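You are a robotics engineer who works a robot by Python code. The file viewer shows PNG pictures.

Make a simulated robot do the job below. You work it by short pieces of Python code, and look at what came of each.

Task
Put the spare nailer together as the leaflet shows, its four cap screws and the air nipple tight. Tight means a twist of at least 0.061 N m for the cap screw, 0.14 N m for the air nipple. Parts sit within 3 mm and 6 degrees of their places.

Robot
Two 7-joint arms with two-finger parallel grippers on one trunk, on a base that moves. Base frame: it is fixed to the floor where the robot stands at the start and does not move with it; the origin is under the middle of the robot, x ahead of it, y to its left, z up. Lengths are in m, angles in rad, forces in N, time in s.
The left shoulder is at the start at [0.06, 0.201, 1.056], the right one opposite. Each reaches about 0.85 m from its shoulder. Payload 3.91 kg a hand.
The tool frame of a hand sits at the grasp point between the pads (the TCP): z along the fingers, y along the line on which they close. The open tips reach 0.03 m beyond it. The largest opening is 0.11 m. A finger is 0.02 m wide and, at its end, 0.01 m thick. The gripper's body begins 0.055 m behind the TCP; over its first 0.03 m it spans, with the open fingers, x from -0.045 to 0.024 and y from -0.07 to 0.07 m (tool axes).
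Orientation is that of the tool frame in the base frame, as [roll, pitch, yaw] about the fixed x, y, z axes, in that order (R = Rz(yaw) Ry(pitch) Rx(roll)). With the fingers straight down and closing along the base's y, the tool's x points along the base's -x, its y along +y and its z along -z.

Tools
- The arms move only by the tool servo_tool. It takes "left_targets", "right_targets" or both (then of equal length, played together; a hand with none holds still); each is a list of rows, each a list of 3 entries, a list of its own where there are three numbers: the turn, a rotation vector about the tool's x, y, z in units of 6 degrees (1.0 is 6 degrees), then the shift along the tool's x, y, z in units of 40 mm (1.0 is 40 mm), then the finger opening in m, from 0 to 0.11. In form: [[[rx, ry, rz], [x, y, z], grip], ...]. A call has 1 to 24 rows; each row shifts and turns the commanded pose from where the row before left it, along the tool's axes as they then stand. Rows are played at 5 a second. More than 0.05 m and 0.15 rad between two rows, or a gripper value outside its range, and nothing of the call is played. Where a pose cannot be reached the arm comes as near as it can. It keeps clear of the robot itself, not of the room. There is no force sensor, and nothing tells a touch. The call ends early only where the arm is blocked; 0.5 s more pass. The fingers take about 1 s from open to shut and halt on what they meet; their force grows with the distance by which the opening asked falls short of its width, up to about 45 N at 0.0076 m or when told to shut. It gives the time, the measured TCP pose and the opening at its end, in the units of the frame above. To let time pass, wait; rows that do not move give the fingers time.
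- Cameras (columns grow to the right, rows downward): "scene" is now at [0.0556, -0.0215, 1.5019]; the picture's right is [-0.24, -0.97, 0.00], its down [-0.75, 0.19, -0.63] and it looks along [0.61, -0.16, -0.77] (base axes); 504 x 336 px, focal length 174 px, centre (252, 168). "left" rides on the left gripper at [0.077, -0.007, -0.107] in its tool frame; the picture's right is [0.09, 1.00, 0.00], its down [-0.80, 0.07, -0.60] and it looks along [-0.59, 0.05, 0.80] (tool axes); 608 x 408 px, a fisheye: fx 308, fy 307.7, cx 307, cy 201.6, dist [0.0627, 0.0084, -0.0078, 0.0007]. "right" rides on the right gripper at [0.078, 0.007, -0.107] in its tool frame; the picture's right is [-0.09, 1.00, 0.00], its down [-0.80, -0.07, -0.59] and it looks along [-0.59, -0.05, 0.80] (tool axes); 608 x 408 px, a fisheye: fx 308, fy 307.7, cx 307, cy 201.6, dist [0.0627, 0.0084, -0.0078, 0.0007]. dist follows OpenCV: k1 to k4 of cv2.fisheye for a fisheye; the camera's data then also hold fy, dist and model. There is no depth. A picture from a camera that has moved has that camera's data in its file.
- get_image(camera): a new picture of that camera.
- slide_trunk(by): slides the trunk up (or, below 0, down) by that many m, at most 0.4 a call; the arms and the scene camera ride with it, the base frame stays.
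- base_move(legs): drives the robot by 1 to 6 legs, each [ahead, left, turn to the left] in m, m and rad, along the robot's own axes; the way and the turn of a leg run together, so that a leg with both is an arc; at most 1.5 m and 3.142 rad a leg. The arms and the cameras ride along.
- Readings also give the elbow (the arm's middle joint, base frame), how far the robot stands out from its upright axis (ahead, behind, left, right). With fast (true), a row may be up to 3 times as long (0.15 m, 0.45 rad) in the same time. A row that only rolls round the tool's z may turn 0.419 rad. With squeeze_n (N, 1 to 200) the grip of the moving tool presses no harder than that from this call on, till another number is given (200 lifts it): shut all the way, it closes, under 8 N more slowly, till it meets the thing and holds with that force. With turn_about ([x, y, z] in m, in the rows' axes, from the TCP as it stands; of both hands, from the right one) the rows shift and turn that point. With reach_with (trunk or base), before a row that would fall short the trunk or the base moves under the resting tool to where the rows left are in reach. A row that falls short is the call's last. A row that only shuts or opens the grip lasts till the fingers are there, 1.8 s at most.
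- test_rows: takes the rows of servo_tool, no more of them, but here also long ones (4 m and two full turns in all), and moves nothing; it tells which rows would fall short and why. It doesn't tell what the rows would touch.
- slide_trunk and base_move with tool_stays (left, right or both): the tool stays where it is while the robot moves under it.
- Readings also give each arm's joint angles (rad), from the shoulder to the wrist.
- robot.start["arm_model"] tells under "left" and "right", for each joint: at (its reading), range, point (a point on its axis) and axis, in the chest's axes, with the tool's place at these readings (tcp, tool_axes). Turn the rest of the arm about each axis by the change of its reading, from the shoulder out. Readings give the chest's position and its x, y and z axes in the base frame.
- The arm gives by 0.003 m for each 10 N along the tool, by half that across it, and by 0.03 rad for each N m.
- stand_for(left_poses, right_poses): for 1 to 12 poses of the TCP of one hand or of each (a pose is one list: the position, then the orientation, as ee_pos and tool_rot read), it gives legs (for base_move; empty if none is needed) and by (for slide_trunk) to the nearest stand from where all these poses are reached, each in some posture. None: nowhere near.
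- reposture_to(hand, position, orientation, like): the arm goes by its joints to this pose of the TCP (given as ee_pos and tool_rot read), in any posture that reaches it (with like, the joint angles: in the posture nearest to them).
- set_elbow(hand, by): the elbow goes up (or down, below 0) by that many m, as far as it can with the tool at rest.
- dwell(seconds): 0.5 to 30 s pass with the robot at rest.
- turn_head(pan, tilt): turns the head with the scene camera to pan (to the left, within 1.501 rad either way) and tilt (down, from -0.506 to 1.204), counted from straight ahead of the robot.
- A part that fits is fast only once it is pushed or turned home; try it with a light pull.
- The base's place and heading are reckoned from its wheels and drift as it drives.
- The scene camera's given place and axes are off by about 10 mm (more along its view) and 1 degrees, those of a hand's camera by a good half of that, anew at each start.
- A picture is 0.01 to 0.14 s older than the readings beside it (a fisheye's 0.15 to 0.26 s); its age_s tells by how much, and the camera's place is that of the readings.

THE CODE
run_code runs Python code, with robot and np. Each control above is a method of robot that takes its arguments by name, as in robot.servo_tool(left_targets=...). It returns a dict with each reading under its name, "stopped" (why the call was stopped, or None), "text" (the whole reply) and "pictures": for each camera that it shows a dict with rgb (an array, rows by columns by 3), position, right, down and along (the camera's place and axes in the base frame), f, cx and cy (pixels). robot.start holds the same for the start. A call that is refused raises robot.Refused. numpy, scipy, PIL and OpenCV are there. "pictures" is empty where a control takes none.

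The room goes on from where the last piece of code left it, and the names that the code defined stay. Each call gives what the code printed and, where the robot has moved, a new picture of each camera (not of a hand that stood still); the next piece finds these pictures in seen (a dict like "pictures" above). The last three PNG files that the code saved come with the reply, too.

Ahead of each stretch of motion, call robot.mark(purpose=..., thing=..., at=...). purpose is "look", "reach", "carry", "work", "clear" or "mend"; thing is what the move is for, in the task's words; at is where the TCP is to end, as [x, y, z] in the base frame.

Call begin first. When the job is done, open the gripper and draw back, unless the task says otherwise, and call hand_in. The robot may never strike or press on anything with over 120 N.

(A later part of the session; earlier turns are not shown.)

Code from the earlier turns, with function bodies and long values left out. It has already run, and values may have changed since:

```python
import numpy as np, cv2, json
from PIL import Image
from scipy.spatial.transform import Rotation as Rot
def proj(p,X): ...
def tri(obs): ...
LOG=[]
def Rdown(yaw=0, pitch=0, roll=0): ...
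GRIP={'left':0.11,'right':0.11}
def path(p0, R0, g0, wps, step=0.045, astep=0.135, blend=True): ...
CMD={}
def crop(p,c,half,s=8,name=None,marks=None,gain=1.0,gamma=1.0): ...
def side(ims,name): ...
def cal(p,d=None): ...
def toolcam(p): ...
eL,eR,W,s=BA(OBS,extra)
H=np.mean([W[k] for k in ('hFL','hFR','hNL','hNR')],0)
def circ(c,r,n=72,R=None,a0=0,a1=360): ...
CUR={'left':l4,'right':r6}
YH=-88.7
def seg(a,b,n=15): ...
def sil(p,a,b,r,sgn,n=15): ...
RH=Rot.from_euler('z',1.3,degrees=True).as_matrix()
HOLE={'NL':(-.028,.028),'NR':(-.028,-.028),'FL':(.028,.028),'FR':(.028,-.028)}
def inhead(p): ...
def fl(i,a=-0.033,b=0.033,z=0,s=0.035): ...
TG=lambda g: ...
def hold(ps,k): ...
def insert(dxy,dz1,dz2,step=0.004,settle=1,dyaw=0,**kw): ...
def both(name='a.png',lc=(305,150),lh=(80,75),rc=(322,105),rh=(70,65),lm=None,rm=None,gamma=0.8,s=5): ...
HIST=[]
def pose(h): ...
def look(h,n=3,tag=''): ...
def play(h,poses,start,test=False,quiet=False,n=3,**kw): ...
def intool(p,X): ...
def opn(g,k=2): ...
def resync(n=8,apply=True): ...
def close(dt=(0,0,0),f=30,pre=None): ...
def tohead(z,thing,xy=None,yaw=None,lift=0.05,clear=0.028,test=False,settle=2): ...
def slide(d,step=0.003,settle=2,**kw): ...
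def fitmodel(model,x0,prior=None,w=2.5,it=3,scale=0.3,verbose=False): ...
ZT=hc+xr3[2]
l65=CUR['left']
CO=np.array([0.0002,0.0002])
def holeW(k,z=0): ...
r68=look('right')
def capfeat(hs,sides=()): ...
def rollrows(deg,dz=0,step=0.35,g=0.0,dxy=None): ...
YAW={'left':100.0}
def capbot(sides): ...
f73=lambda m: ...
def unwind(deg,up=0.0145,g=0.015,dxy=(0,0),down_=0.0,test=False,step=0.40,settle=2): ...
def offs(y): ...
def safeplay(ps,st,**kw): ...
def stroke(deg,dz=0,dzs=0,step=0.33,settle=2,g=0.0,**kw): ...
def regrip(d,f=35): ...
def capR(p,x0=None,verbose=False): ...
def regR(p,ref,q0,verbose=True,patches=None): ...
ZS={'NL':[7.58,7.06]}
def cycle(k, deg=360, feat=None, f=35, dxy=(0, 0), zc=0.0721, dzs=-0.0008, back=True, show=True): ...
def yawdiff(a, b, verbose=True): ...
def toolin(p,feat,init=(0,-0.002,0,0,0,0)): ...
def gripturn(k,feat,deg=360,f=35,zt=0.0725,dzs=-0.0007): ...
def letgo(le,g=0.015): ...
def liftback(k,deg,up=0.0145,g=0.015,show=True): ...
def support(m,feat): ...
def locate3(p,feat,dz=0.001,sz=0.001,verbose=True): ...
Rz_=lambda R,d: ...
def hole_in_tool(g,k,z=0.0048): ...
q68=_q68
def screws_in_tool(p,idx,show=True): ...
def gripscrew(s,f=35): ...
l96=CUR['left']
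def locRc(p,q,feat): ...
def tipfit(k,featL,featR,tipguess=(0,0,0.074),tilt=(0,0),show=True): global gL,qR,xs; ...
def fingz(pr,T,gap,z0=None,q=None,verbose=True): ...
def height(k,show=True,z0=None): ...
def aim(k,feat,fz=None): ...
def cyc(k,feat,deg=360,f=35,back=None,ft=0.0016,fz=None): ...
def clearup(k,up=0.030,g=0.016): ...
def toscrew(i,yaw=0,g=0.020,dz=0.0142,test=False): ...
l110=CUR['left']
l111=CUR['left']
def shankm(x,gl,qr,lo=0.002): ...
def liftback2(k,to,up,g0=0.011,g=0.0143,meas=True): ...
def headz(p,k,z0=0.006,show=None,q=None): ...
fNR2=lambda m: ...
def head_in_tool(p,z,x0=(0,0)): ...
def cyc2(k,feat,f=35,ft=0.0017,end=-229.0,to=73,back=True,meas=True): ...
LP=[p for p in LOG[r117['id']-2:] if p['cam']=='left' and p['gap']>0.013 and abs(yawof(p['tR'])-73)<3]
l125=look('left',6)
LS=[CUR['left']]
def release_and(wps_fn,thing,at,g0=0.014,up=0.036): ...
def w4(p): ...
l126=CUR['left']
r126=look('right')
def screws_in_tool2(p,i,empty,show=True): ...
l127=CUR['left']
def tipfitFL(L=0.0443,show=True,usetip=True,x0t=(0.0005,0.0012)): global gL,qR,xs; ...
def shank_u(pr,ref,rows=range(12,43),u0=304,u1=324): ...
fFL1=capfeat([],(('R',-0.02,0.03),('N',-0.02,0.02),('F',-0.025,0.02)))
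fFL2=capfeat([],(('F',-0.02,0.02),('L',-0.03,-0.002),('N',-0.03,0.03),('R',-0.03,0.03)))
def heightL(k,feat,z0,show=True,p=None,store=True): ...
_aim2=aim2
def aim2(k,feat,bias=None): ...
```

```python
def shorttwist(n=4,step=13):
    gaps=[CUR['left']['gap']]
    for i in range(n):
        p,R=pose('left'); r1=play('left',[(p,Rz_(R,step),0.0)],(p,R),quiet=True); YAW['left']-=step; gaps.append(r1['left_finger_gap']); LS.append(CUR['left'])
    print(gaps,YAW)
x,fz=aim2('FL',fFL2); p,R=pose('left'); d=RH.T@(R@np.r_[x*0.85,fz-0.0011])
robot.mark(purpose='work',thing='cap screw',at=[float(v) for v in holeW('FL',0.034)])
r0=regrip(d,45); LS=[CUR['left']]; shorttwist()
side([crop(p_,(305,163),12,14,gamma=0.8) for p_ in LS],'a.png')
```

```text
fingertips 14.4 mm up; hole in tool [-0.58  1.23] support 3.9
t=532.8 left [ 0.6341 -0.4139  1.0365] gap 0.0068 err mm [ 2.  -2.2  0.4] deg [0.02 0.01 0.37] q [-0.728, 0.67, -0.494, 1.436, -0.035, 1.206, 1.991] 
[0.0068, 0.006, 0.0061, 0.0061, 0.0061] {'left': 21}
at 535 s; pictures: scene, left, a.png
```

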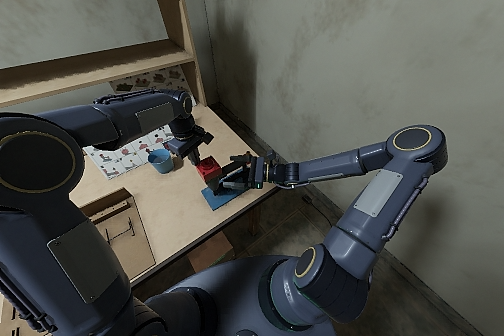

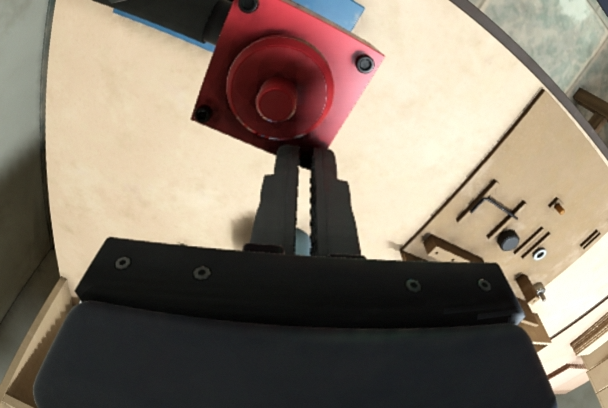

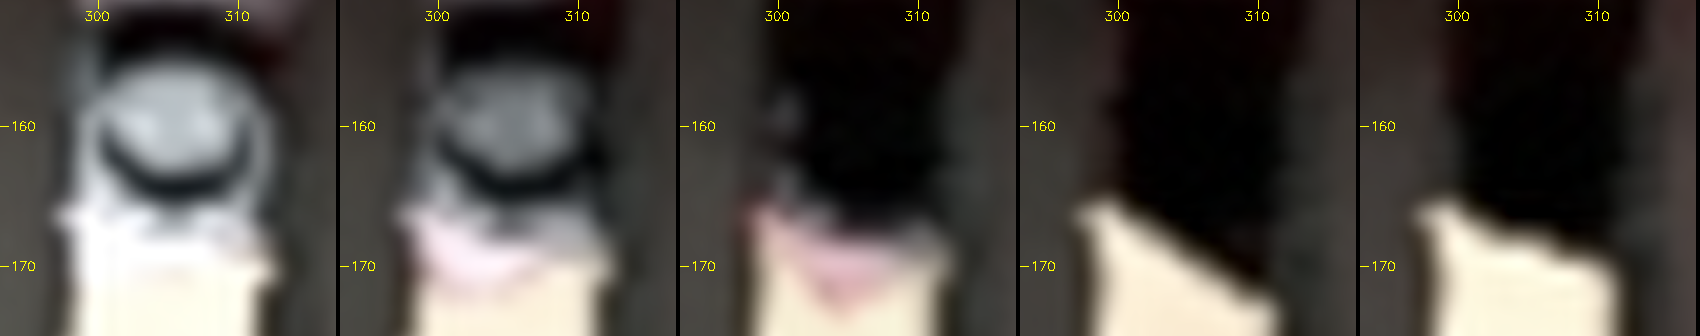

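```python
fFL3=capfeat([],(('F',-0.02,0.015),('L',-0.03,0.01),('N',-0.03,0.02),('R',-0.02,0.02)))
g=locate3(CUR['left'],fFL3,dz=0); print(np.round(hole_in_tool(g,'FL',0.004)[0]*1e3,1),'fingertips %.1f'%((TG(g)[2,3]-ZT-0.0333)*1e3))
def rewind(deg=52,g=0.0125):
    p,R=pose('left'); n=int(np.ceil(deg/20))
    r=play('left',hold([(p,R,g)]+[(p,Rz_(R,-deg*(i+1)/n),g) for i in range(n)],2),(p,R),quiet=True); YAW['left']+=deg
rewind(); 
fFL2b=capfeat([],(('F',-0.02,0.015),('L',-0.03,-0.002),('N',-0.02,0.03)))
g=locate3(CUR['left'],fFL2b,dz=0); print(np.round(hole_in_tool(g,'FL',0.004)[0]*1e3,1),'fingertips %.1f'%((TG(g)[2,3]-ZT-0.0333)*1e3))
heightL('FL',fFL2b,0.0038)
```

```text
tool [29.93 26.81 75.12] cmd [27.02 32.41 73.35] meas [29.2 28.8 74.4] yaw 20.44 support 2.7/4
[ 1.2  2.  31.7] fingertips 2.4
tool [28.79 28.72 74.03] cmd [27.02 32.41 73.35] meas [27.9 30.8 72.5] yaw 71.97 support 2.9/3
[ 0.6  0.3 30.6] fingertips 1.3
FL head top by left camera 3.85 side -1.09 support 2.9
[7.3, 6.39, 5.61, 4.76, 4.38, 3.96, 3.85]
at 537 s; pictures: scene, left, a.png
```

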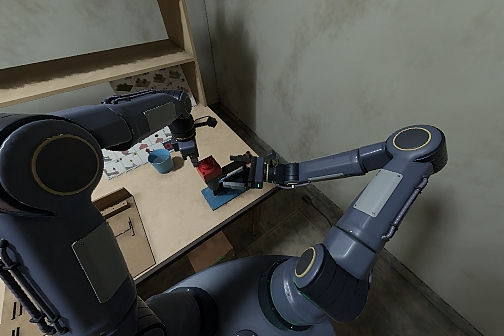

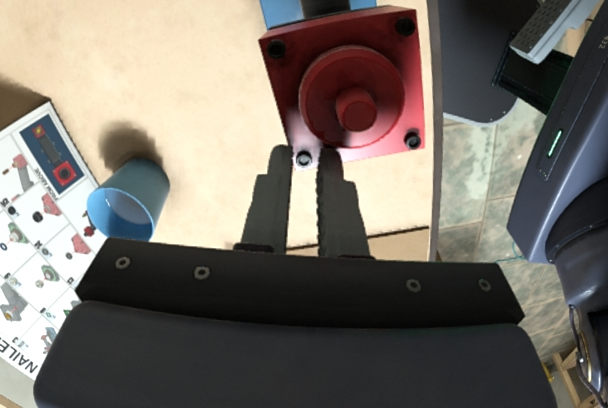

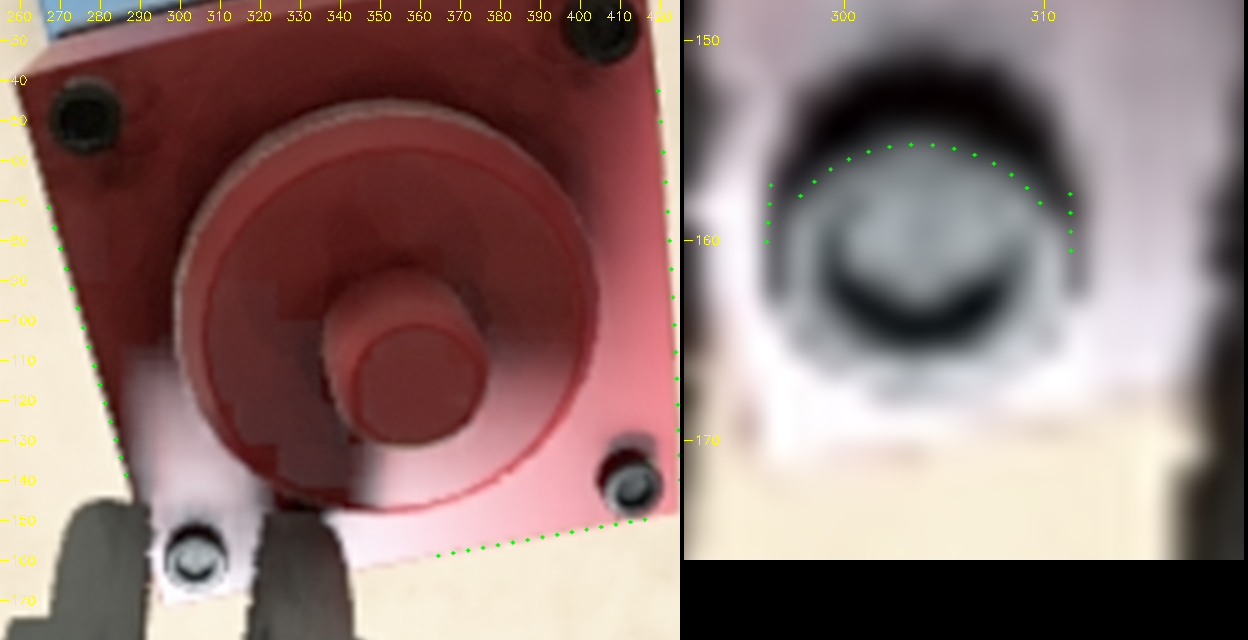

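```python
SOCK=[CUR['left']]
def again(dt):
    r=close(dt,45); global LS; LS=[CUR['left']]; shorttwist(); rewind(); SOCK.append(CUR['left'])
    g=locate3(CUR['left'],fFL2b,dz=0,verbose=False); t=hole_in_tool(g,'FL',0.004)[0]; print(np.round(t*1e3,1),'fingertips %.1f'%((TG(g)[2,3]-ZT-0.0333)*1e3))
    heightL('FL',fFL2b,0.0038,show=False)
    side([crop(p_,hole_in_tool(locate3(p_,fFL2b,dz=0,verbose=False),'FL',0.004)[1]+[-2,0],10,16,gamma=1.3) for p_ in SOCK],'a.png')
again((0.0005,-0.0006,0.0005))
```

```text
t=538.1 left [ 0.6333 -0.4142  1.0338] gap 0.0069 err mm [ 0.7 -1.8 -1.8] deg [0.08 0.38 0.4 ] q [-0.724, 0.674, -0.492, 1.433, -0.033, 1.21, 1.99] 
[0.0069, 0.007, 0.0068, 0.0069, 0.0073] {'left': 21}
[-0.8  0.9 30. ] fingertips 0.7
FL head top by left camera 3.85 side -1.05 support 2.9
[7.3, 6.39, 5.61, 4.76, 4.38, 3.96, 3.85, 3.85]
at 543 s; pictures: scene, a.png
```

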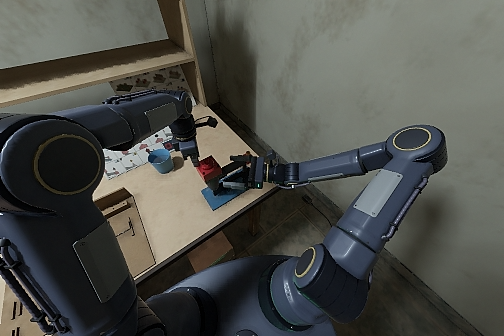

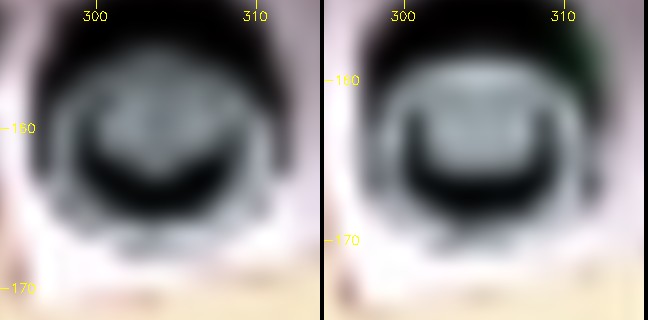

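```python
ims=[crop(l127,(526,38),32,7,gamma=0.9),crop(l111,(570,52),32,7,gamma=0.9),crop(l126,(338,22),(45,32),7,gamma=0.7),crop(l96,(478,40),(45,40),6,gamma=0.7)]
side(ims,'a.png')
# best pictures of the leaflet
LC=np.array([0.99,-0.33,0.86]); out=[]
for p_ in LOG:
    if p_['cam']=='scene': continue
    c=dict(p_); uv=proj(c,LC); d=np.linalg.norm(np.array(c['position'])-LC)
    if 20<uv[0]<590 and 10<uv[1]<400 and d<0.42: out.append((p_['id'],p_['cam'],np.round(uv).tolist(),round(float(d),2)))
print(out[:60])
```

```text
[(6, 'right', [146.0, 106.0], 0.24), (141, 'left', [78.0, 338.0], 0.39), (143, 'left', [71.0, 351.0], 0.38), (144, 'left', [70.0, 351.0], 0.38), (200, 'left', [51.0, 332.0], 0.41), (201, 'left', [44.0, 341.0], 0.41)]
at 543 s; pictures: none, as the robot has not moved
```

View /workdir/runs/start0/a.png

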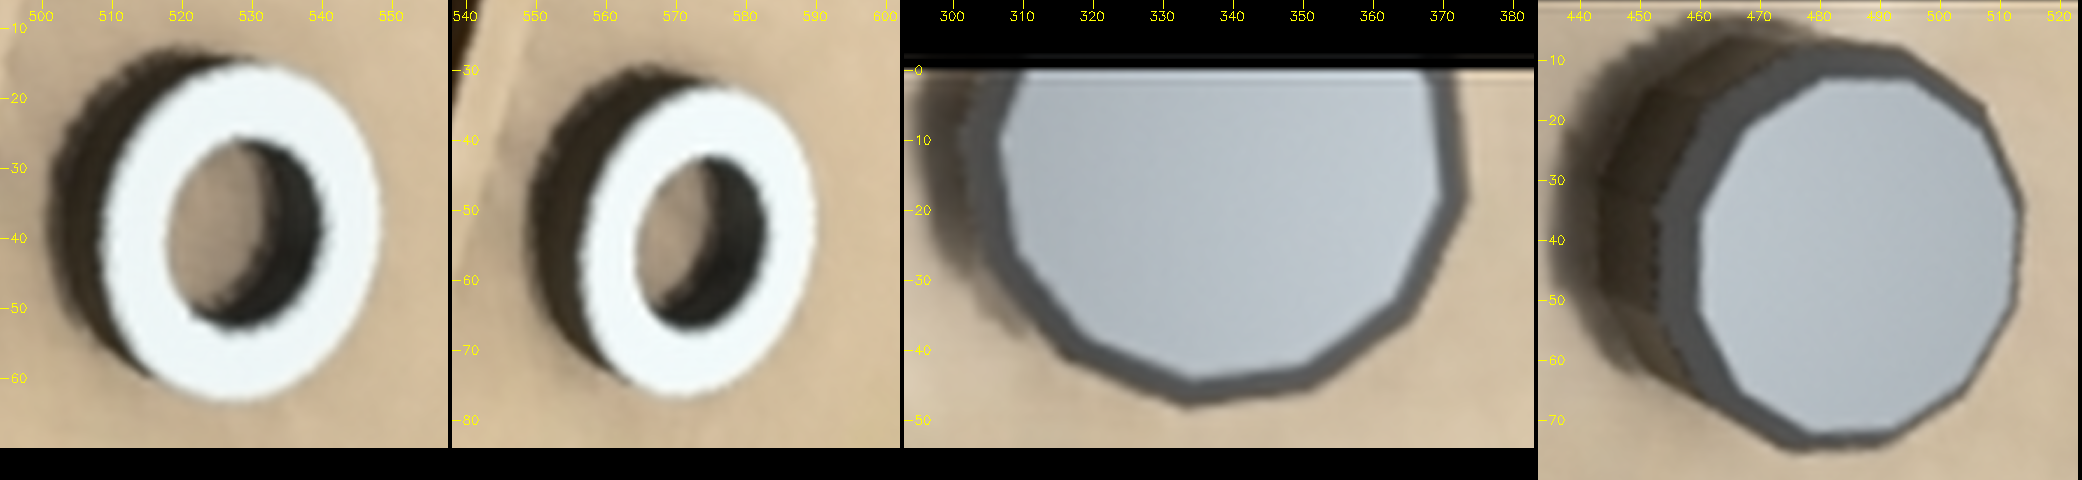

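```python
print([(p_['id'],p_['cam'],np.round(p_['position'],2).tolist()) for p_ in LOG[:12]])
p_=LOG[6]; Image.fromarray(cv2.resize(p_['rgb'],None,fx=2.2,fy=2.2,interpolation=cv2.INTER_LANCZOS4)).save('b.png')
```

```text
[(0, 'scene', [0.21, -0.16, 1.5]), (1, 'left', [0.52, -0.05, 1.25]), (2, 'right', [0.47, -0.36, 1.27]), (3, 'right', [0.8, -0.25, 1.05]), (4, 'scene', [0.22, -0.16, 1.5]), (5, 'right', [0.8, -0.25, 1.05]), (6, 'right', [0.83, -0.21, 0.99]), (7, 'left', [0.52, -0.05, 1.25]), (8, 'right', [0.54, -0.43, 1.23]), (9, 'left', [0.51, -0.34, 1.25]), (10, 'right', [0.39, -0.7, 1.23]), (11, 'scene', [0.19, -0.33, 1.5])]
at 543 s; pictures: b.png
```

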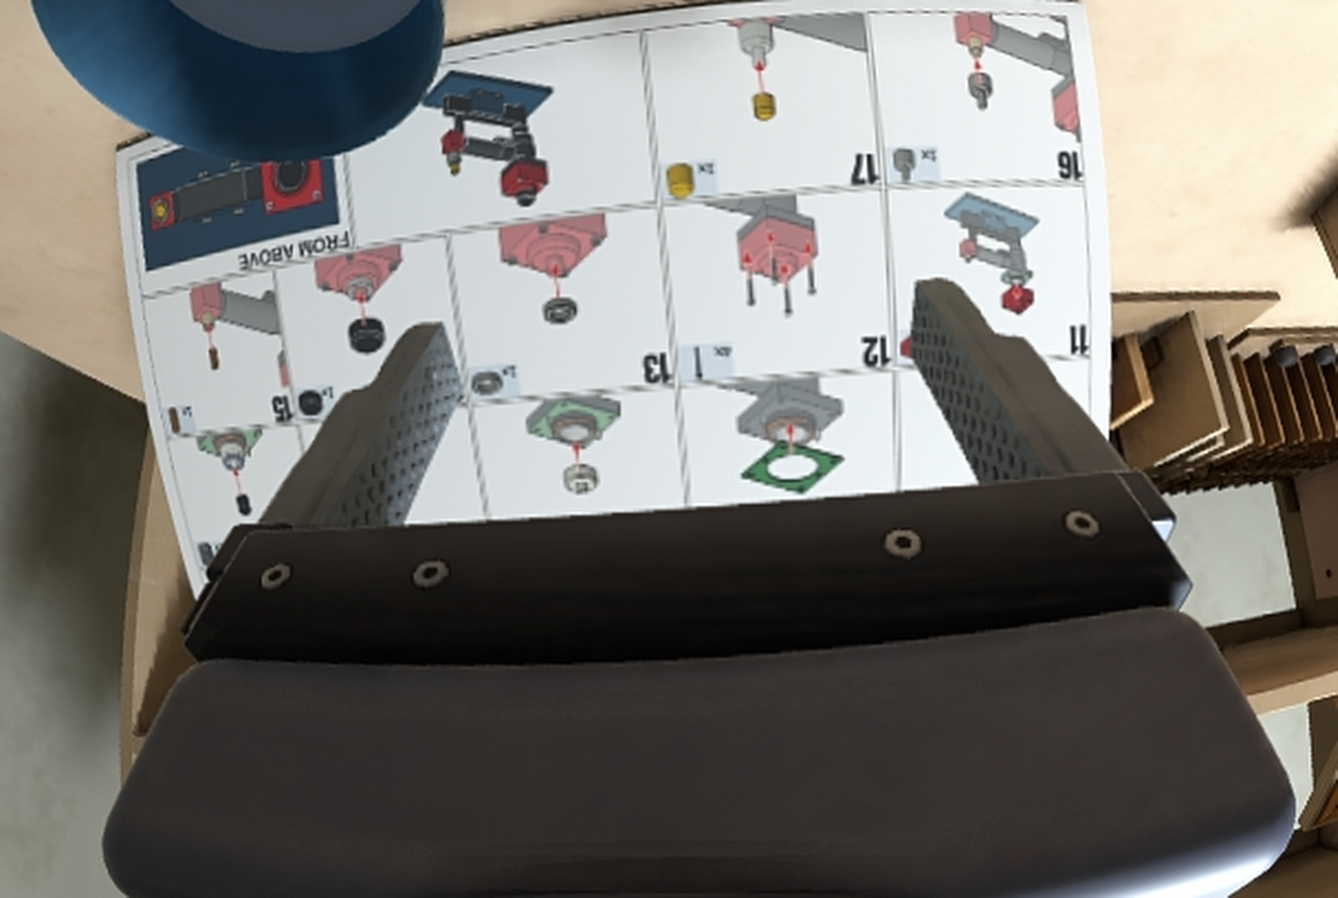

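```python
V=[cal(p_) for p_ in (l110,l111,l126,l127)]
def ringfit(V,c0,ri,ro):
    def m(x):
        o=[]
        for i,c in enumerate(V):
            cc=x[:3]+np.r_[x[5+2*i:7+2*i],0]
            o+=[(c,circ(cc,x[3],36),dict(ctr=cc,sign=1)),(c,circ(cc,x[4],48),dict(ctr=cc,sign=-1))]
        return o
    x=fitmodel(m,np.r_[c0,ri,ro,np.zeros(2*len(V))],lambda x:np.r_[x[5:]/0.001,(x[2]-c0[2])/0.001],w=5,it=4,verbose=True); print(np.round(x[:3],4),'ID %.2f OD %.2f'%(x[3]*2e3,x[4]*2e3),np.round(x[5:]*1e3,1)); return x
xw=ringfit(V,W['washer'],0.008,0.0147)
c=cal(l127); mk=[(proj(c,circ(xw[:3]+np.r_[xw[11:13],0],r_,36)),(255,0,0)) for r_ in xw[3:5]]+[(proj(c,circ(xw[:3]+np.r_[xw[11:13],-0.006],r_,36)),(0,255,0)) for r_ in xw[3:5]]
c=cal(l96); d0=W['defl']; mk2=[(proj(c,circ(d0,0.0165,36)),(255,0,0)),(proj(c,circ(d0-[0,0,0.002],0.0185,36)),(0,255,0)),(proj(c,circ(np.r_[d0[:2],0.7865],0.0185,36)),(0,255,255))]
side([crop(l127,(526,38),32,10,gamma=0.7,marks=mk),crop(l96,(478,40),(45,40),8,gamma=0.6,marks=mk2)],'a.png')
# stem size
q=regR(r126,r68,q68,verbose=False)
def m(x): return [(q,sil(q,[x[0],x[1],ZT+0.0135],[x[0],x[1],ZT+0.0235],x[2],s_,12),dict(ctr=[x[0],x[1],ZT+0.018],sign=0)) for s_ in (1,-1)]
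print('stem',fitmodel(m,[0,0,0.0077],lambda x:[(x[0]+x[1])/0.0002],w=2.5,verbose=True)*1e3)
```

```text
curves (n, mean px): [(36, 0.0), (48, -0.06), (36, 0.01), (48, -0.07), (36, -0.05), (48, -0.05), (36, 0.02), (48, -0.03)]
[0.6934 0.1433 0.7935] ID 16.99 OD 29.85 [-0.5 -0.4 -0.5  0.6  0.5 -0.9  0.5  0.7]
  curves (n, mean px): [(12, -0.03), (12, -0.04)]
stem [ 0.3165 -0.3165  7.6796]
at 543 s; pictures: a.png
```

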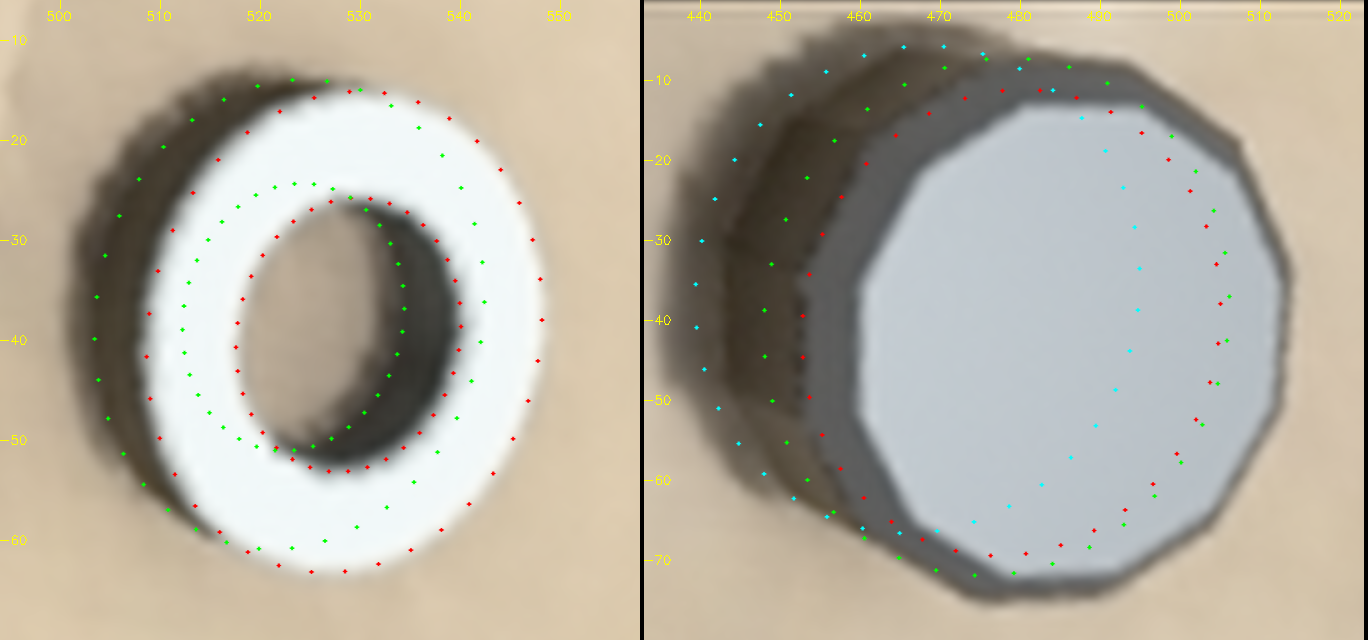

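```python
resync(10,apply=False)
W['washer']=np.array([0.6934,0.1433,0.794])
p,R=pose('left'); y0=YAW['left']; yaw=YH; g=0.046; tg=np.r_[W['washer'][:2],0.842]; a=p+[0,0,0.036]; d=tg[:2]-a[:2]; d/=np.linalg.norm(d)
wps=[(a,R,GRIP['left'],0.018),(np.r_[a[:2]+d*0.03,a[2]+0.006],Rdown(y0+0.05*(yaw-y0)),0.016),(np.r_[a[:2]+d*0.2,a[2]],Rdown(y0+0.38*(yaw-y0)),0.03),(np.r_[a[:2]+d*0.4,1.0],Rdown(y0+0.72*(yaw-y0)),g),(np.r_[tg[:2]-d*0.03,0.915],Rdown(y0+0.99*(yaw-y0)),g),(tg,Rdown(yaw),g,0.03)]
ps=hold(path(p,R,GRIP['left'],wps,astep=0.145),2); print(len(ps))
robot.mark(purpose='reach',thing='muffler ring',at=[float(tg[0]),float(tg[1]),0.822])
r=play('left',ps,(p,R)); YAW['left']=yaw; l140=CUR['left']; r140=look('right')
t=toolcam(l140); c0=intool(l140,W['washer'])
def ring_tool(p,c0,ri=0.0085,ro=0.0149,arcs=None,sz=0.001,w=5):
    t=toolcam(p)
    def m(x): return [(t,circ(x,ri,36),dict(ctr=x,sign=0))]+[(t,circ(x,ro,max(6,int((b-a)/7)),a0=a,a1=b),dict(ctr=x,sign=0)) for a,b in (arcs or [(0,360)])]
    x=fitmodel(m,c0,lambda x:[(x[2]-c0[2])/sz],w=w,it=4,verbose=True); print('ring top in tool',np.round(x*1e3,2),'expected',np.round(np.array(c0)*1e3,1))
    return x,[(proj(t,X),(0,255,0)) for _,X,o in m(x)]
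xw,mk=ring_tool(l140,c0)
crop(l140,(305,150),(70,50),8,'a.png',gamma=0.7,marks=mk); None
```

```text
mean offset mm [ 1.46 -2.75 -0.36] sd [0.61 0.65 0.7 ] deg [-0.04 -0.01  0.42] sd [0.11 0.23 0.1 ]
28
t=549.5 left [0.6917 0.1421 0.8398] gap 0.046 err mm [-1.7 -1.2 -2.2] deg [0.04 0.11 0.6 ] q [0.742, 0.637, -0.297, 1.442, -0.033, 0.796, -2.093] 
  curves (n, mean px): [(35, -0.14), (51, -0.05)]
ring top in tool [-0.64  2.05 45.93] expected [ 0.6  1.1 46.7]
at 550 s; pictures: scene, left, a.png
```

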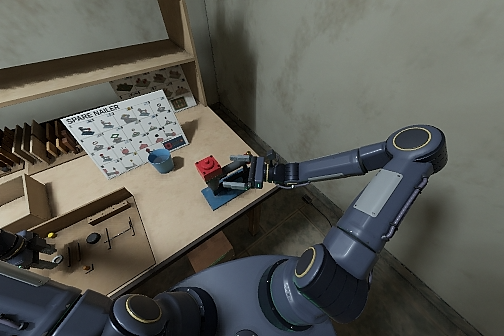

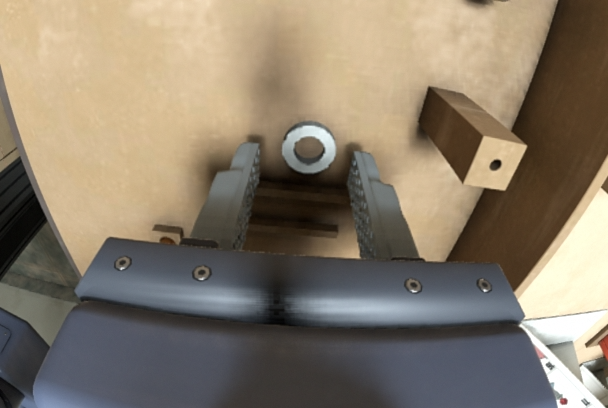

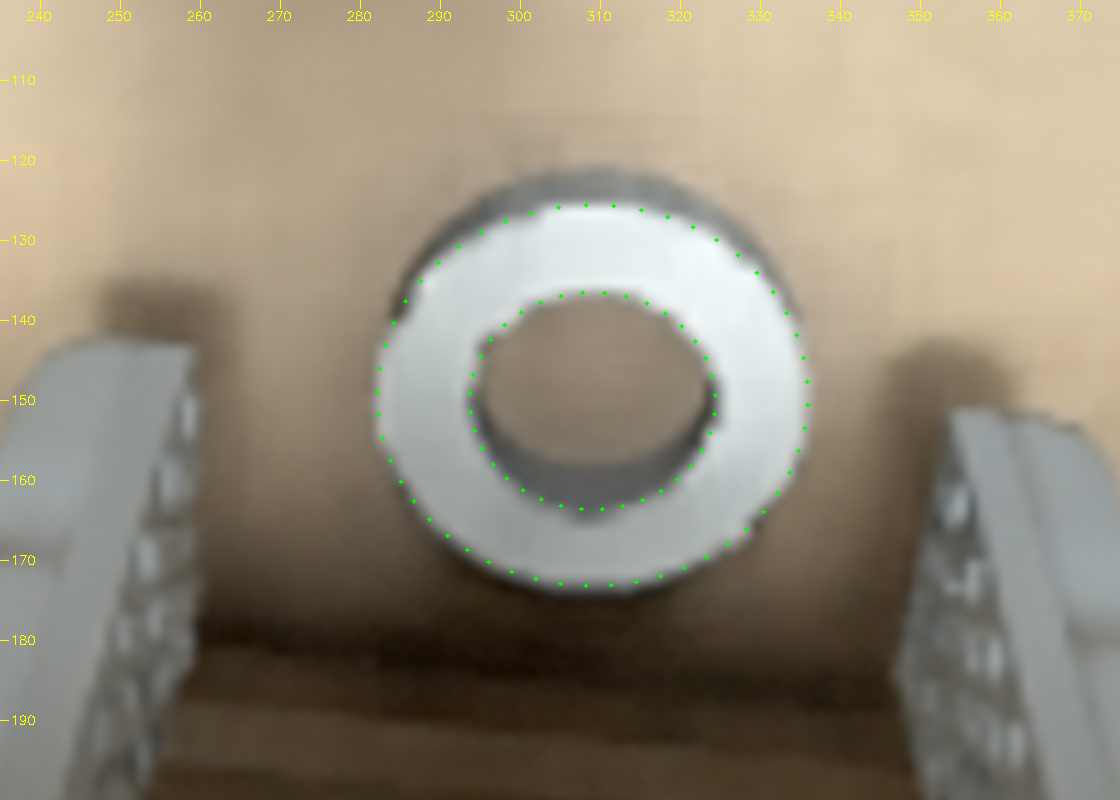

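```python
p,R=CMD['left']; CMD['left']=(p+np.array([0,-0.001,-0.001]),Rot.from_euler('z',0.45,degrees=True).as_matrix()@R); HIST.clear()
def griptool(d,g,f,n=3):
    p,R=pose('left'); d=R@np.array(d); lat=d*[1,1,0]; dz=d*[0,0,1]
    fr=[0.3,0.75] if n==3 else list(np.linspace(0,1,n+1)[1:-1])
    ps=[(p+lat+dz*f_,R,g) for f_ in fr]+[(p+d,R,g),(p+d,R,g),(p+d,R,0.0),(p+d,R,0.0)]
    return play('left',ps,(p,R),squeeze_n=f)
r=griptool((-0.0005,0.0016,0.0178),0.040,30); l141=CUR['left']
xw,mk=ring_tool(l141,np.array([0,0,0.028]),arcs=[(-60,60),(120,240)],w=4)
crop(l141,(305,160),(60,45),8,'a.png',gamma=0.7,marks=mk); None
```

```text
t=551.9 left [0.6919 0.1416 0.8209] gap 0.029 err mm [-3.1 -0.2 -2.3] deg [-0.27  0.07  0.08] q [0.761, 0.677, -0.283, 1.433, -0.024, 0.764, -2.101] 
  curves (n, mean px): [(34, -0.24), (17, 0.02), (17, -0.06)]
ring top in tool [ 0.64  0.04 26.38] expected [ 0.  0. 28.]
at 552 s; pictures: scene, left, a.png
```

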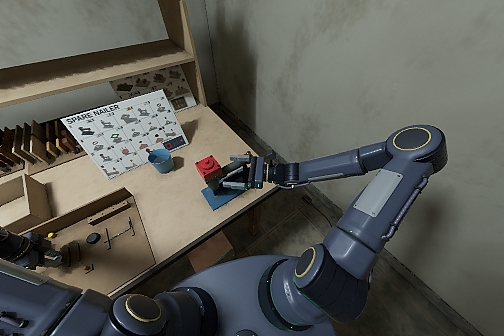

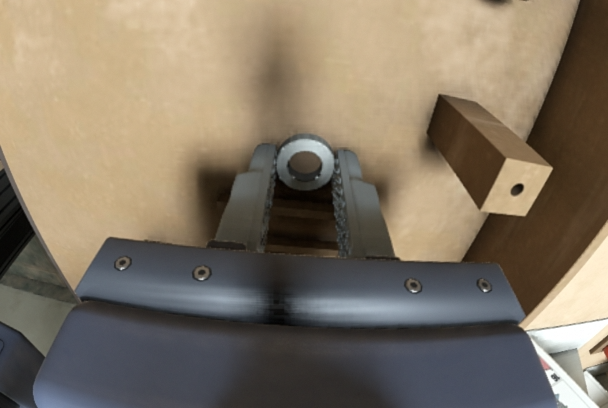

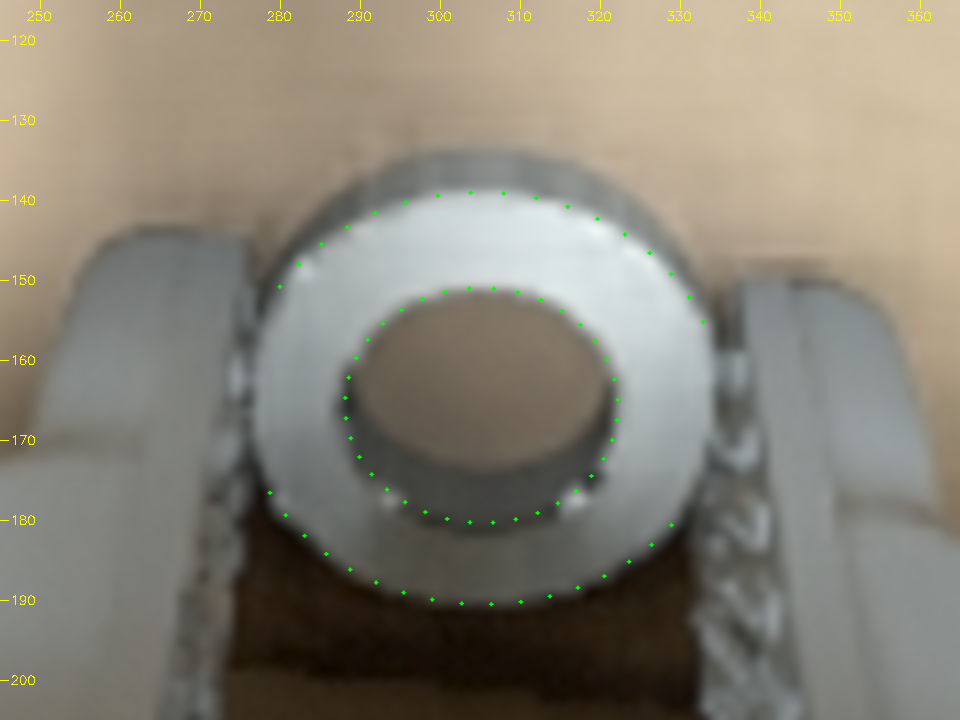

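```python
r=tohead(1.0675,'muffler ring',xy=H[:2]+[0,0.001],lift=0.05,clear=0.020)
l142=CUR['left']; r142=look('right')
fC=capfeat([],(('L',-0.03,0.03),('N',0.02,0.033),('F',0.02,0.033),('R',-0.008,0.008)))
xw,mk=ring_tool(l142,xw,arcs=[(-60,60),(120,240)],w=3,sz=0.0003)
both('a.png',lc=(305,140),lh=(85,70),rc=(315,50),rh=(50,48),s=5,lm=mk+[(proj(inhead(l142),X),(0,255,255)) for X,o in fC(0)])
```

```text
t=557.2 left [ 0.6024 -0.4449  1.0684] gap 0.029 err mm [-3.4 -1.1  0.9] deg [-0.19  0.07  0.04] q [-0.525, 0.616, -0.007, 1.386, -0.304, 1.325, -0.543] 
  curves (n, mean px): [(36, -0.11), (15, 0.03), (17, 0.02)]
ring top in tool [ 0.62  0.04 26.43] expected [ 0.6  0.  26.4]
at 557 s; pictures: scene, left, a.png
```

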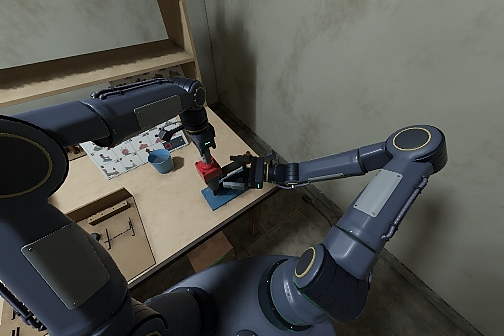

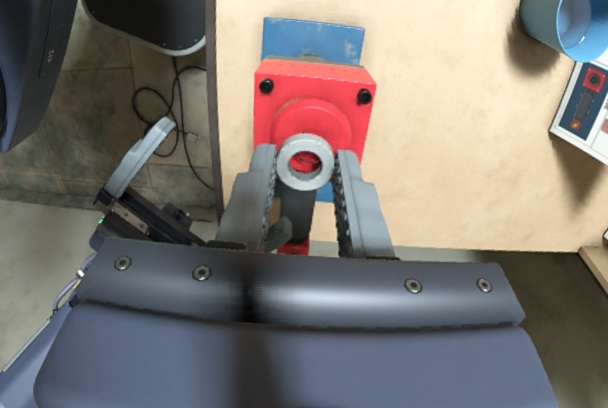

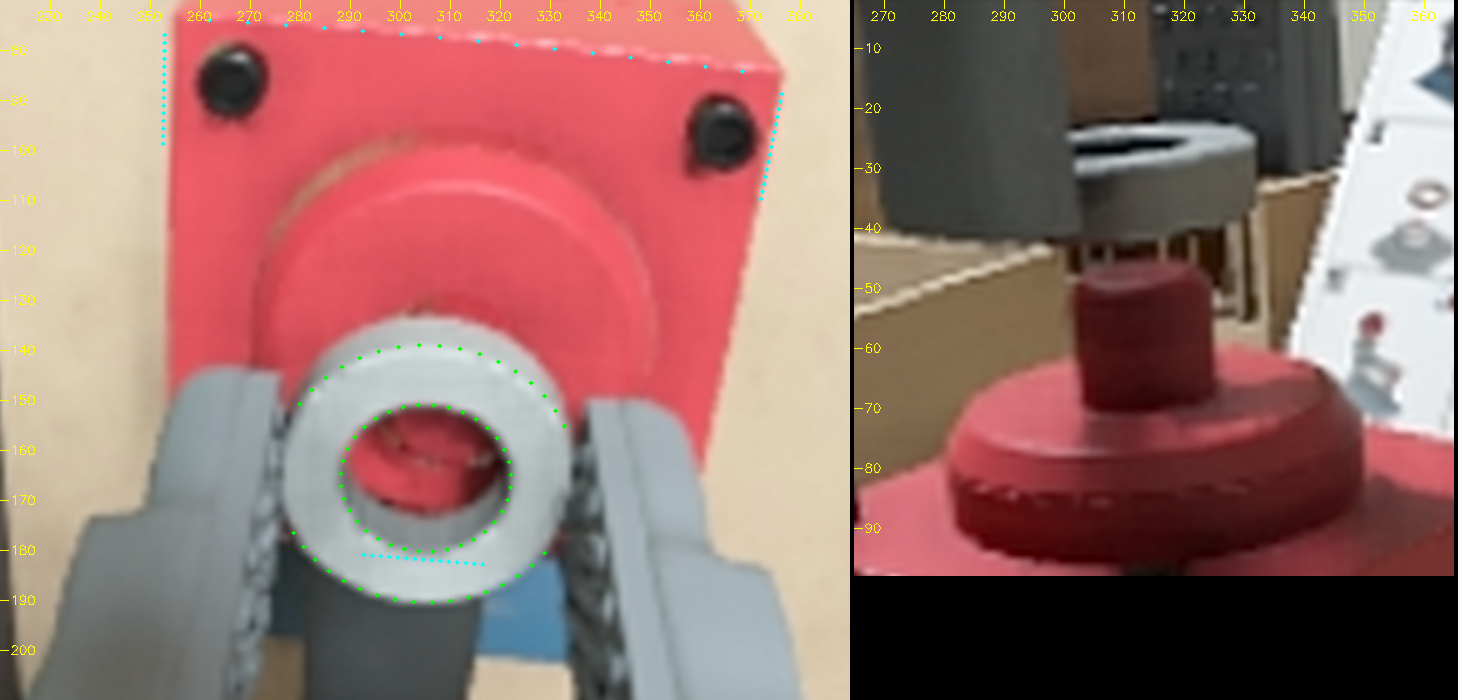

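```python
def heads(ks): return [(circ([*(np.array(HOLE[k])+CO),ZT+0.002],0.0041,8,a0=a,a1=a+60),dict(ctr=[*(np.array(HOLE[k])+CO),ZT+0.002],sign=1,ch=[1,0,0])) for k in ks for a in (-30,150)]
fC=lambda m:capfeat([],(('N',-0.003,0.033),('F',-0.003,0.033)))(m)+[(circ([*CO,ZT+0.012],0.0208,20,a0=30,a1=150),dict(ctr=[*CO,ZT+0.012]))]+capbot((('L',-0.03,0.03),))+[(fl('L',-0.03,0.03,ZT,0.035)+np.r_[CO,0],dict(sign=1,ch=[0,1,0],ctr=[0,0,ZT]))]
g=locate3(l142,fC,dz=0); Tt=TG(g); c=(Tt@np.r_[xw,1])[:3]; print('ring top by left',np.round(c*1e3,2))
q=regR(r142,r68,q68,verbose=False)
def m(x):
    c=x[:3]; v=q['position']-c; a=np.degrees(np.arctan2(v[1],v[0]))
    return [(q,circ(c,0.0149,16,a0=a+95,a1=a+195),{}),(q,circ(c-[0,0,x[3]],0.0149,12,a0=a-10,a1=a+70),{}),(q,circ(c,0.0149,12,a0=a-10,a1=a+70),{}),(q,sil(q,c-[0,0,0.001],c-[0,0,0.007],0.0149,1,6),{})]
def ms(x): return [(q,sil(q,[x[0],x[1],ZT+0.0135],[x[0],x[1],ZT+0.0235],x[2],s_,12),dict(ctr=[x[0],x[1],ZT+0.018],sign=0)) for s_ in (1,-1)]
st_=fitmodel(ms,[0,0,0.0077],lambda x:[(x[0]+x[1])/0.0002],w=2.5); print('stem by right',st_*1e3)
x0=np.r_[c-[0,0,0.001],0.008]
x=fitmodel(m,x0,lambda x:[((x[0]-x0[0])+(x[1]-x0[1]))/0.0005],w=3,it=4,verbose=True); print('ring by right',np.round(x*1e3,2))
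both('a.png',lc=(310,120),lh=(75,65),rc=(315,45),rh=(35,35),s=6,lm=[(proj(g,X),(0,255,255)) for X,o in fC(g)],rm=[(proj(q,X),(0,255,0)) for _,X,o in m(x)+ms(st_)])
```

```text
tool [ -2.4    0.78 107.56] cmd [  0.02   1.   104.77] meas [ -3.4  -0.1 105.7] yaw -89.97 support 4.0/5
ring top by left [-2.37  1.28 81.13]
stem by right [ 0.0473 -0.0473  7.7114]
  curves (n, mean px): [(14, -0.94), (9, 0.05), (8, -0.36), (0, None)]
ring by right [-4.25  3.23 80.54  9.02]
at 557 s; pictures: a.png
```

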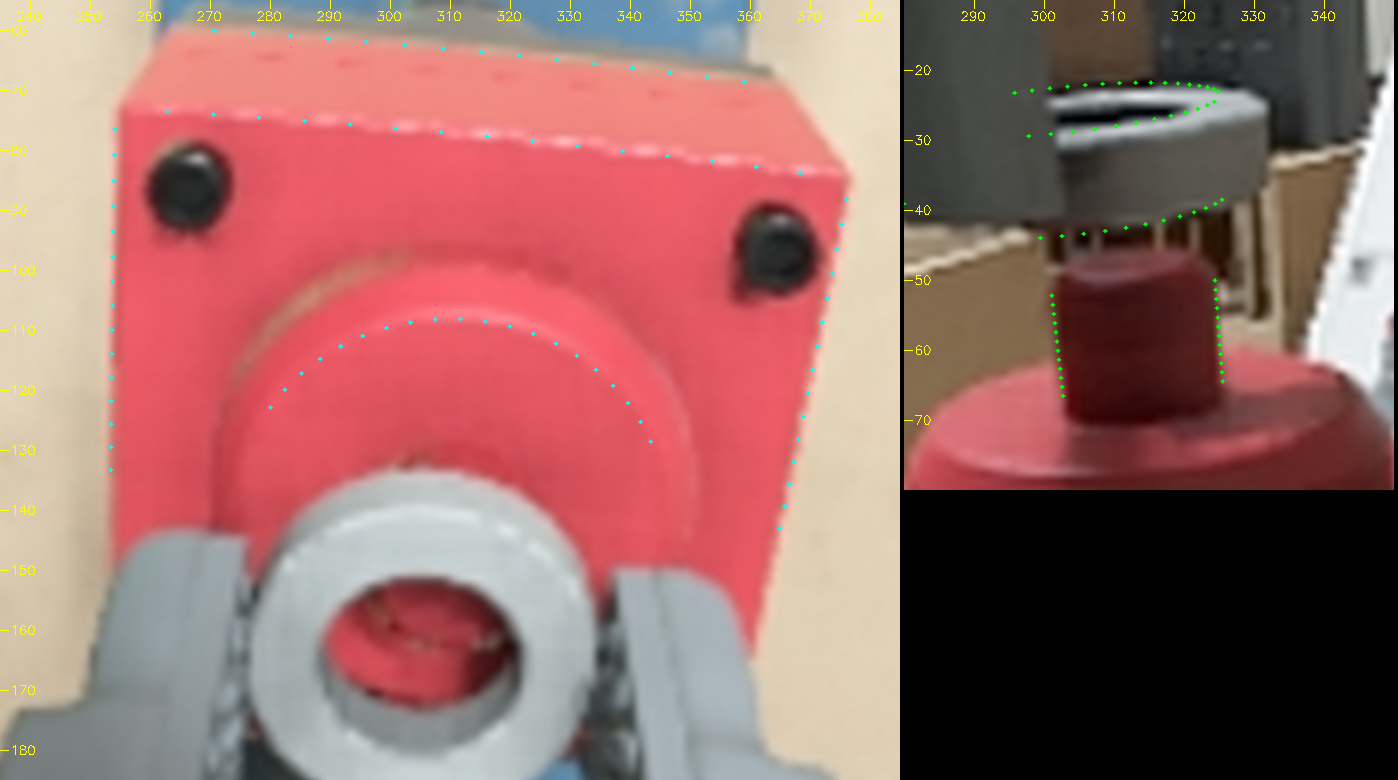

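```python
for cxy in ((0,0),(-0.0024,0.0013),(-0.0024,-0.0005)):
    c=np.r_[cxy,0.080]; print(cxy,[np.round(proj(q,sil(q,c-[0,0,0.001],c-[0,0,0.007],0.0149,s_,2)),1).tolist() for s_ in (1,-1)])
def side_fit(q,c0,r,h,s_,w=4):
    u=np.array([1,-1,0])/np.sqrt(2)
    def m(x):
        c=c0+u*x[0]+[0,0,x[1]]; v=q['position']-c; a=np.degrees(np.arctan2(v[1],v[0]))
        return [(q,sil(q,c-[0,0,0.001],c-[0,0,h-0.001],r,s_,8),{}),(q,circ(c,r,10,a0=a+130,a1=a+190),{}),(q,circ(c-[0,0,h],r,10,a0=a,a1=a+60),{})]
    x=fitmodel(m,[0,0],w=w,it=4,verbose=True); c=c0+u*x[0]+[0,0,x[1]]; print('by right',np.round(c*1e3,2),'lateral %.2f'%(c@u*1e3)); return c,[(proj(q,X),(0,255,0)) for _,X,o in m(x)]
s1=max((1,-1),key=lambda s_:proj(q,sil(q,[0,0,0.07],[0,0,0.08],0.0149,s_,2))[0,0]); print(s1)
c,mk=side_fit(q,np.array([-0.0015,0.0002,0.0795]),0.0149,0.008,s1)
crop(r142,(315,40),(30,25),14,'a.png',gamma=0.7,marks=mk); None
```

```text
(0, 0) [[[287.1, 29.7], [288.3, 38.7]], [[333.6, 25.3], [334.3, 34.4]]]
(-0.0024, 0.0013) [[[283.0, 30.4], [284.2, 39.4]], [[329.6, 25.7], [330.2, 34.8]]]
(-0.0024, -0.0005) [[[284.8, 30.4], [286.0, 39.6]], [[331.7, 25.9], [332.3, 35.1]]]
1
  curves (n, mean px): [(0, None), (7, -0.09), (10, -0.05)]
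by right [-2.18  0.88 79.75] lateral -2.16
at 557 s; pictures: a.png
```

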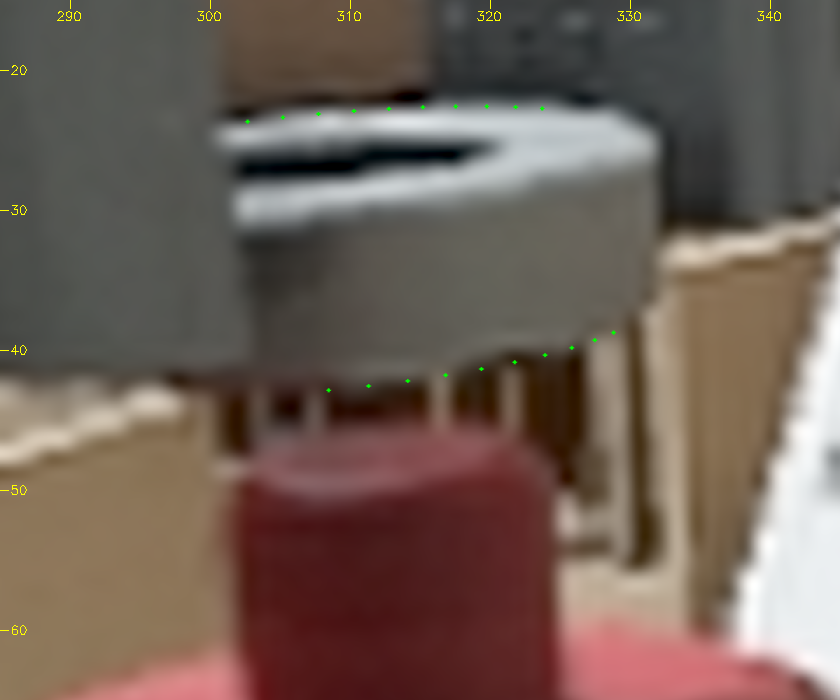

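```python
r=insert((0.0022,0.0002),-0.002,-0.009,step=0.003,settle=2); look('right')
l143=CUR['left']; r143=CUR['right']
xw2,mk=ring_tool(l143,xw,arcs=[(-60,60),(120,240)],w=3,sz=0.0003); g=locate3(l143,fC,dz=0)
s1=-1; q=regR(r143,r68,q68,verbose=False)
c,mk2=side_fit(q,np.array([0,0,0.0688]),0.0149,0.008,s1,w=3)
both('a.png',lc=(305,150),lh=(60,50),rc=(315,50),rh=(35,32),s=7,rm=mk2)
```

```text
t=558.9 left [ 0.6046 -0.4447  1.0582] gap 0.029 err mm [-3.4 -1.2  1.7] deg [-0.22  0.08  0.07] q [-0.517, 0.627, -0.009, 1.403, -0.307, 1.295, -0.545] 
  curves (n, mean px): [(36, -0.12), (16, 0.03), (17, -0.01)]
ring top in tool [ 0.63  0.08 26.37] expected [ 0.6  0.  26.4]
tool [-0.18  1.78 95.91] cmd [ 2.22  1.2  93.77] meas [-1.2  0.1 95.5] yaw -89.96 support 3.9/5
  curves (n, mean px): [(8, -0.11), (9, -0.28), (10, -0.29)]
by right [-0.57  0.57 68.33] lateral -0.80
at 559 s; pictures: scene, left, a.png
```

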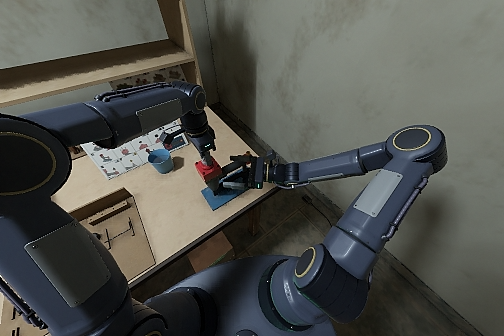

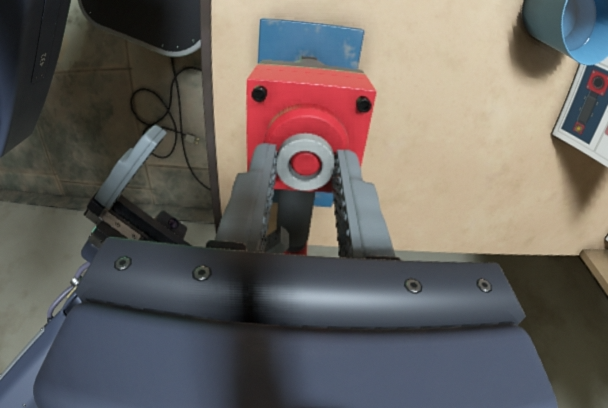

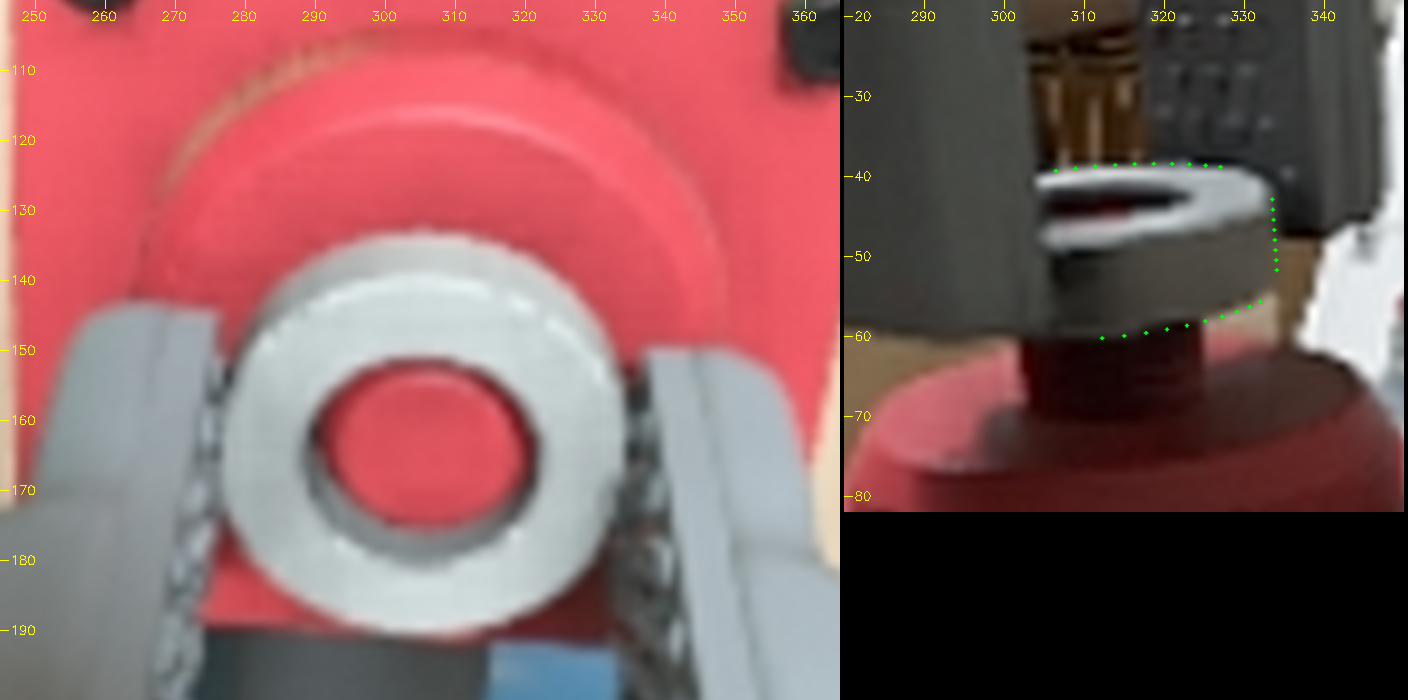

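```python
r=slide((0.0002,-0.0002,-0.0088),step=0.003,settle=1)
q=regR(CUR['right'],r68,q68,verbose=False); c,mk2=side_fit(q,np.array([0,0,0.0596]),0.0149,0.008,-1,w=3)
robot.mark(purpose='clear',thing='muffler ring',at=[float(v) for v in pose('left')[0]+[0,0,0.03]])
r=opn(0.042,2); l144=CUR['left']; r144=look('right')
q=regR(r144,r68,q68,verbose=False); c,mk2=side_fit(q,c,0.0149,0.008,-1,w=3)
both('a.png',lc=(305,150),lh=(60,50),rc=(315,60),rh=(35,32),s=7,rm=mk2)
# deflector: 12-sided top face
def poly(c,r,a0,n=12):
    t=np.radians(a0+np.arange(n+1)*360/n); P=np.array(c)+np.c_[np.cos(t),np.sin(t),0*t]*r
    return [seg(P[i]+(P[i+1]-P[i])*0.2,P[i]+(P[i+1]-P[i])*0.8,4) for i in range(n)]
V=[cal(p_) for p_ in (l65,l96,l110,LOG[114])]
for c_ in V: print(np.round(proj(c_,[0.703,0.027,0.807])))
print(tri([(V[0],519,54),(V[1],486.3,42.3),(V[3],489,42)]))
side([crop(c_,proj(c_,[0.703,0.027,0.805]),42,5,gamma=0.7) for c_ in V],'b.png')
```

```text
t=560.2 left [ 0.6049 -0.4442  1.0495] gap 0.029 err mm [-3.3 -0.6  1.8] deg [-0.17  0.14  0.06] q [-0.511, 0.635, -0.01, 1.417, -0.309, 1.274, -0.545] 
  curves (n, mean px): [(4, -0.1), (10, -0.2), (9, -1.26)]
by right [ 0.53 -0.53 60.86] lateral 0.75
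t=561.2 left [ 0.6046 -0.4437  1.0491] gap 0.0418 err mm [-3.6 -0.   1.4] deg [-0.15  0.17  0.06] q [-0.51, 0.635, -0.01, 1.419, -0.309, 1.272, -0.545] 
  curves (n, mean px): [(4, -0.04), (8, -0.04), (9, 0.05)]
by right [ 0.74 -0.74 59.79] lateral 1.05
[527.  61.]
[484.  43.]
[410.  23.]
[494.  43.]
(array([0.7026, 0.0297, 0.7979]), [0.0034, 0.0034, 0.0017])
at 561 s; pictures: scene, left, a.png, b.png
```

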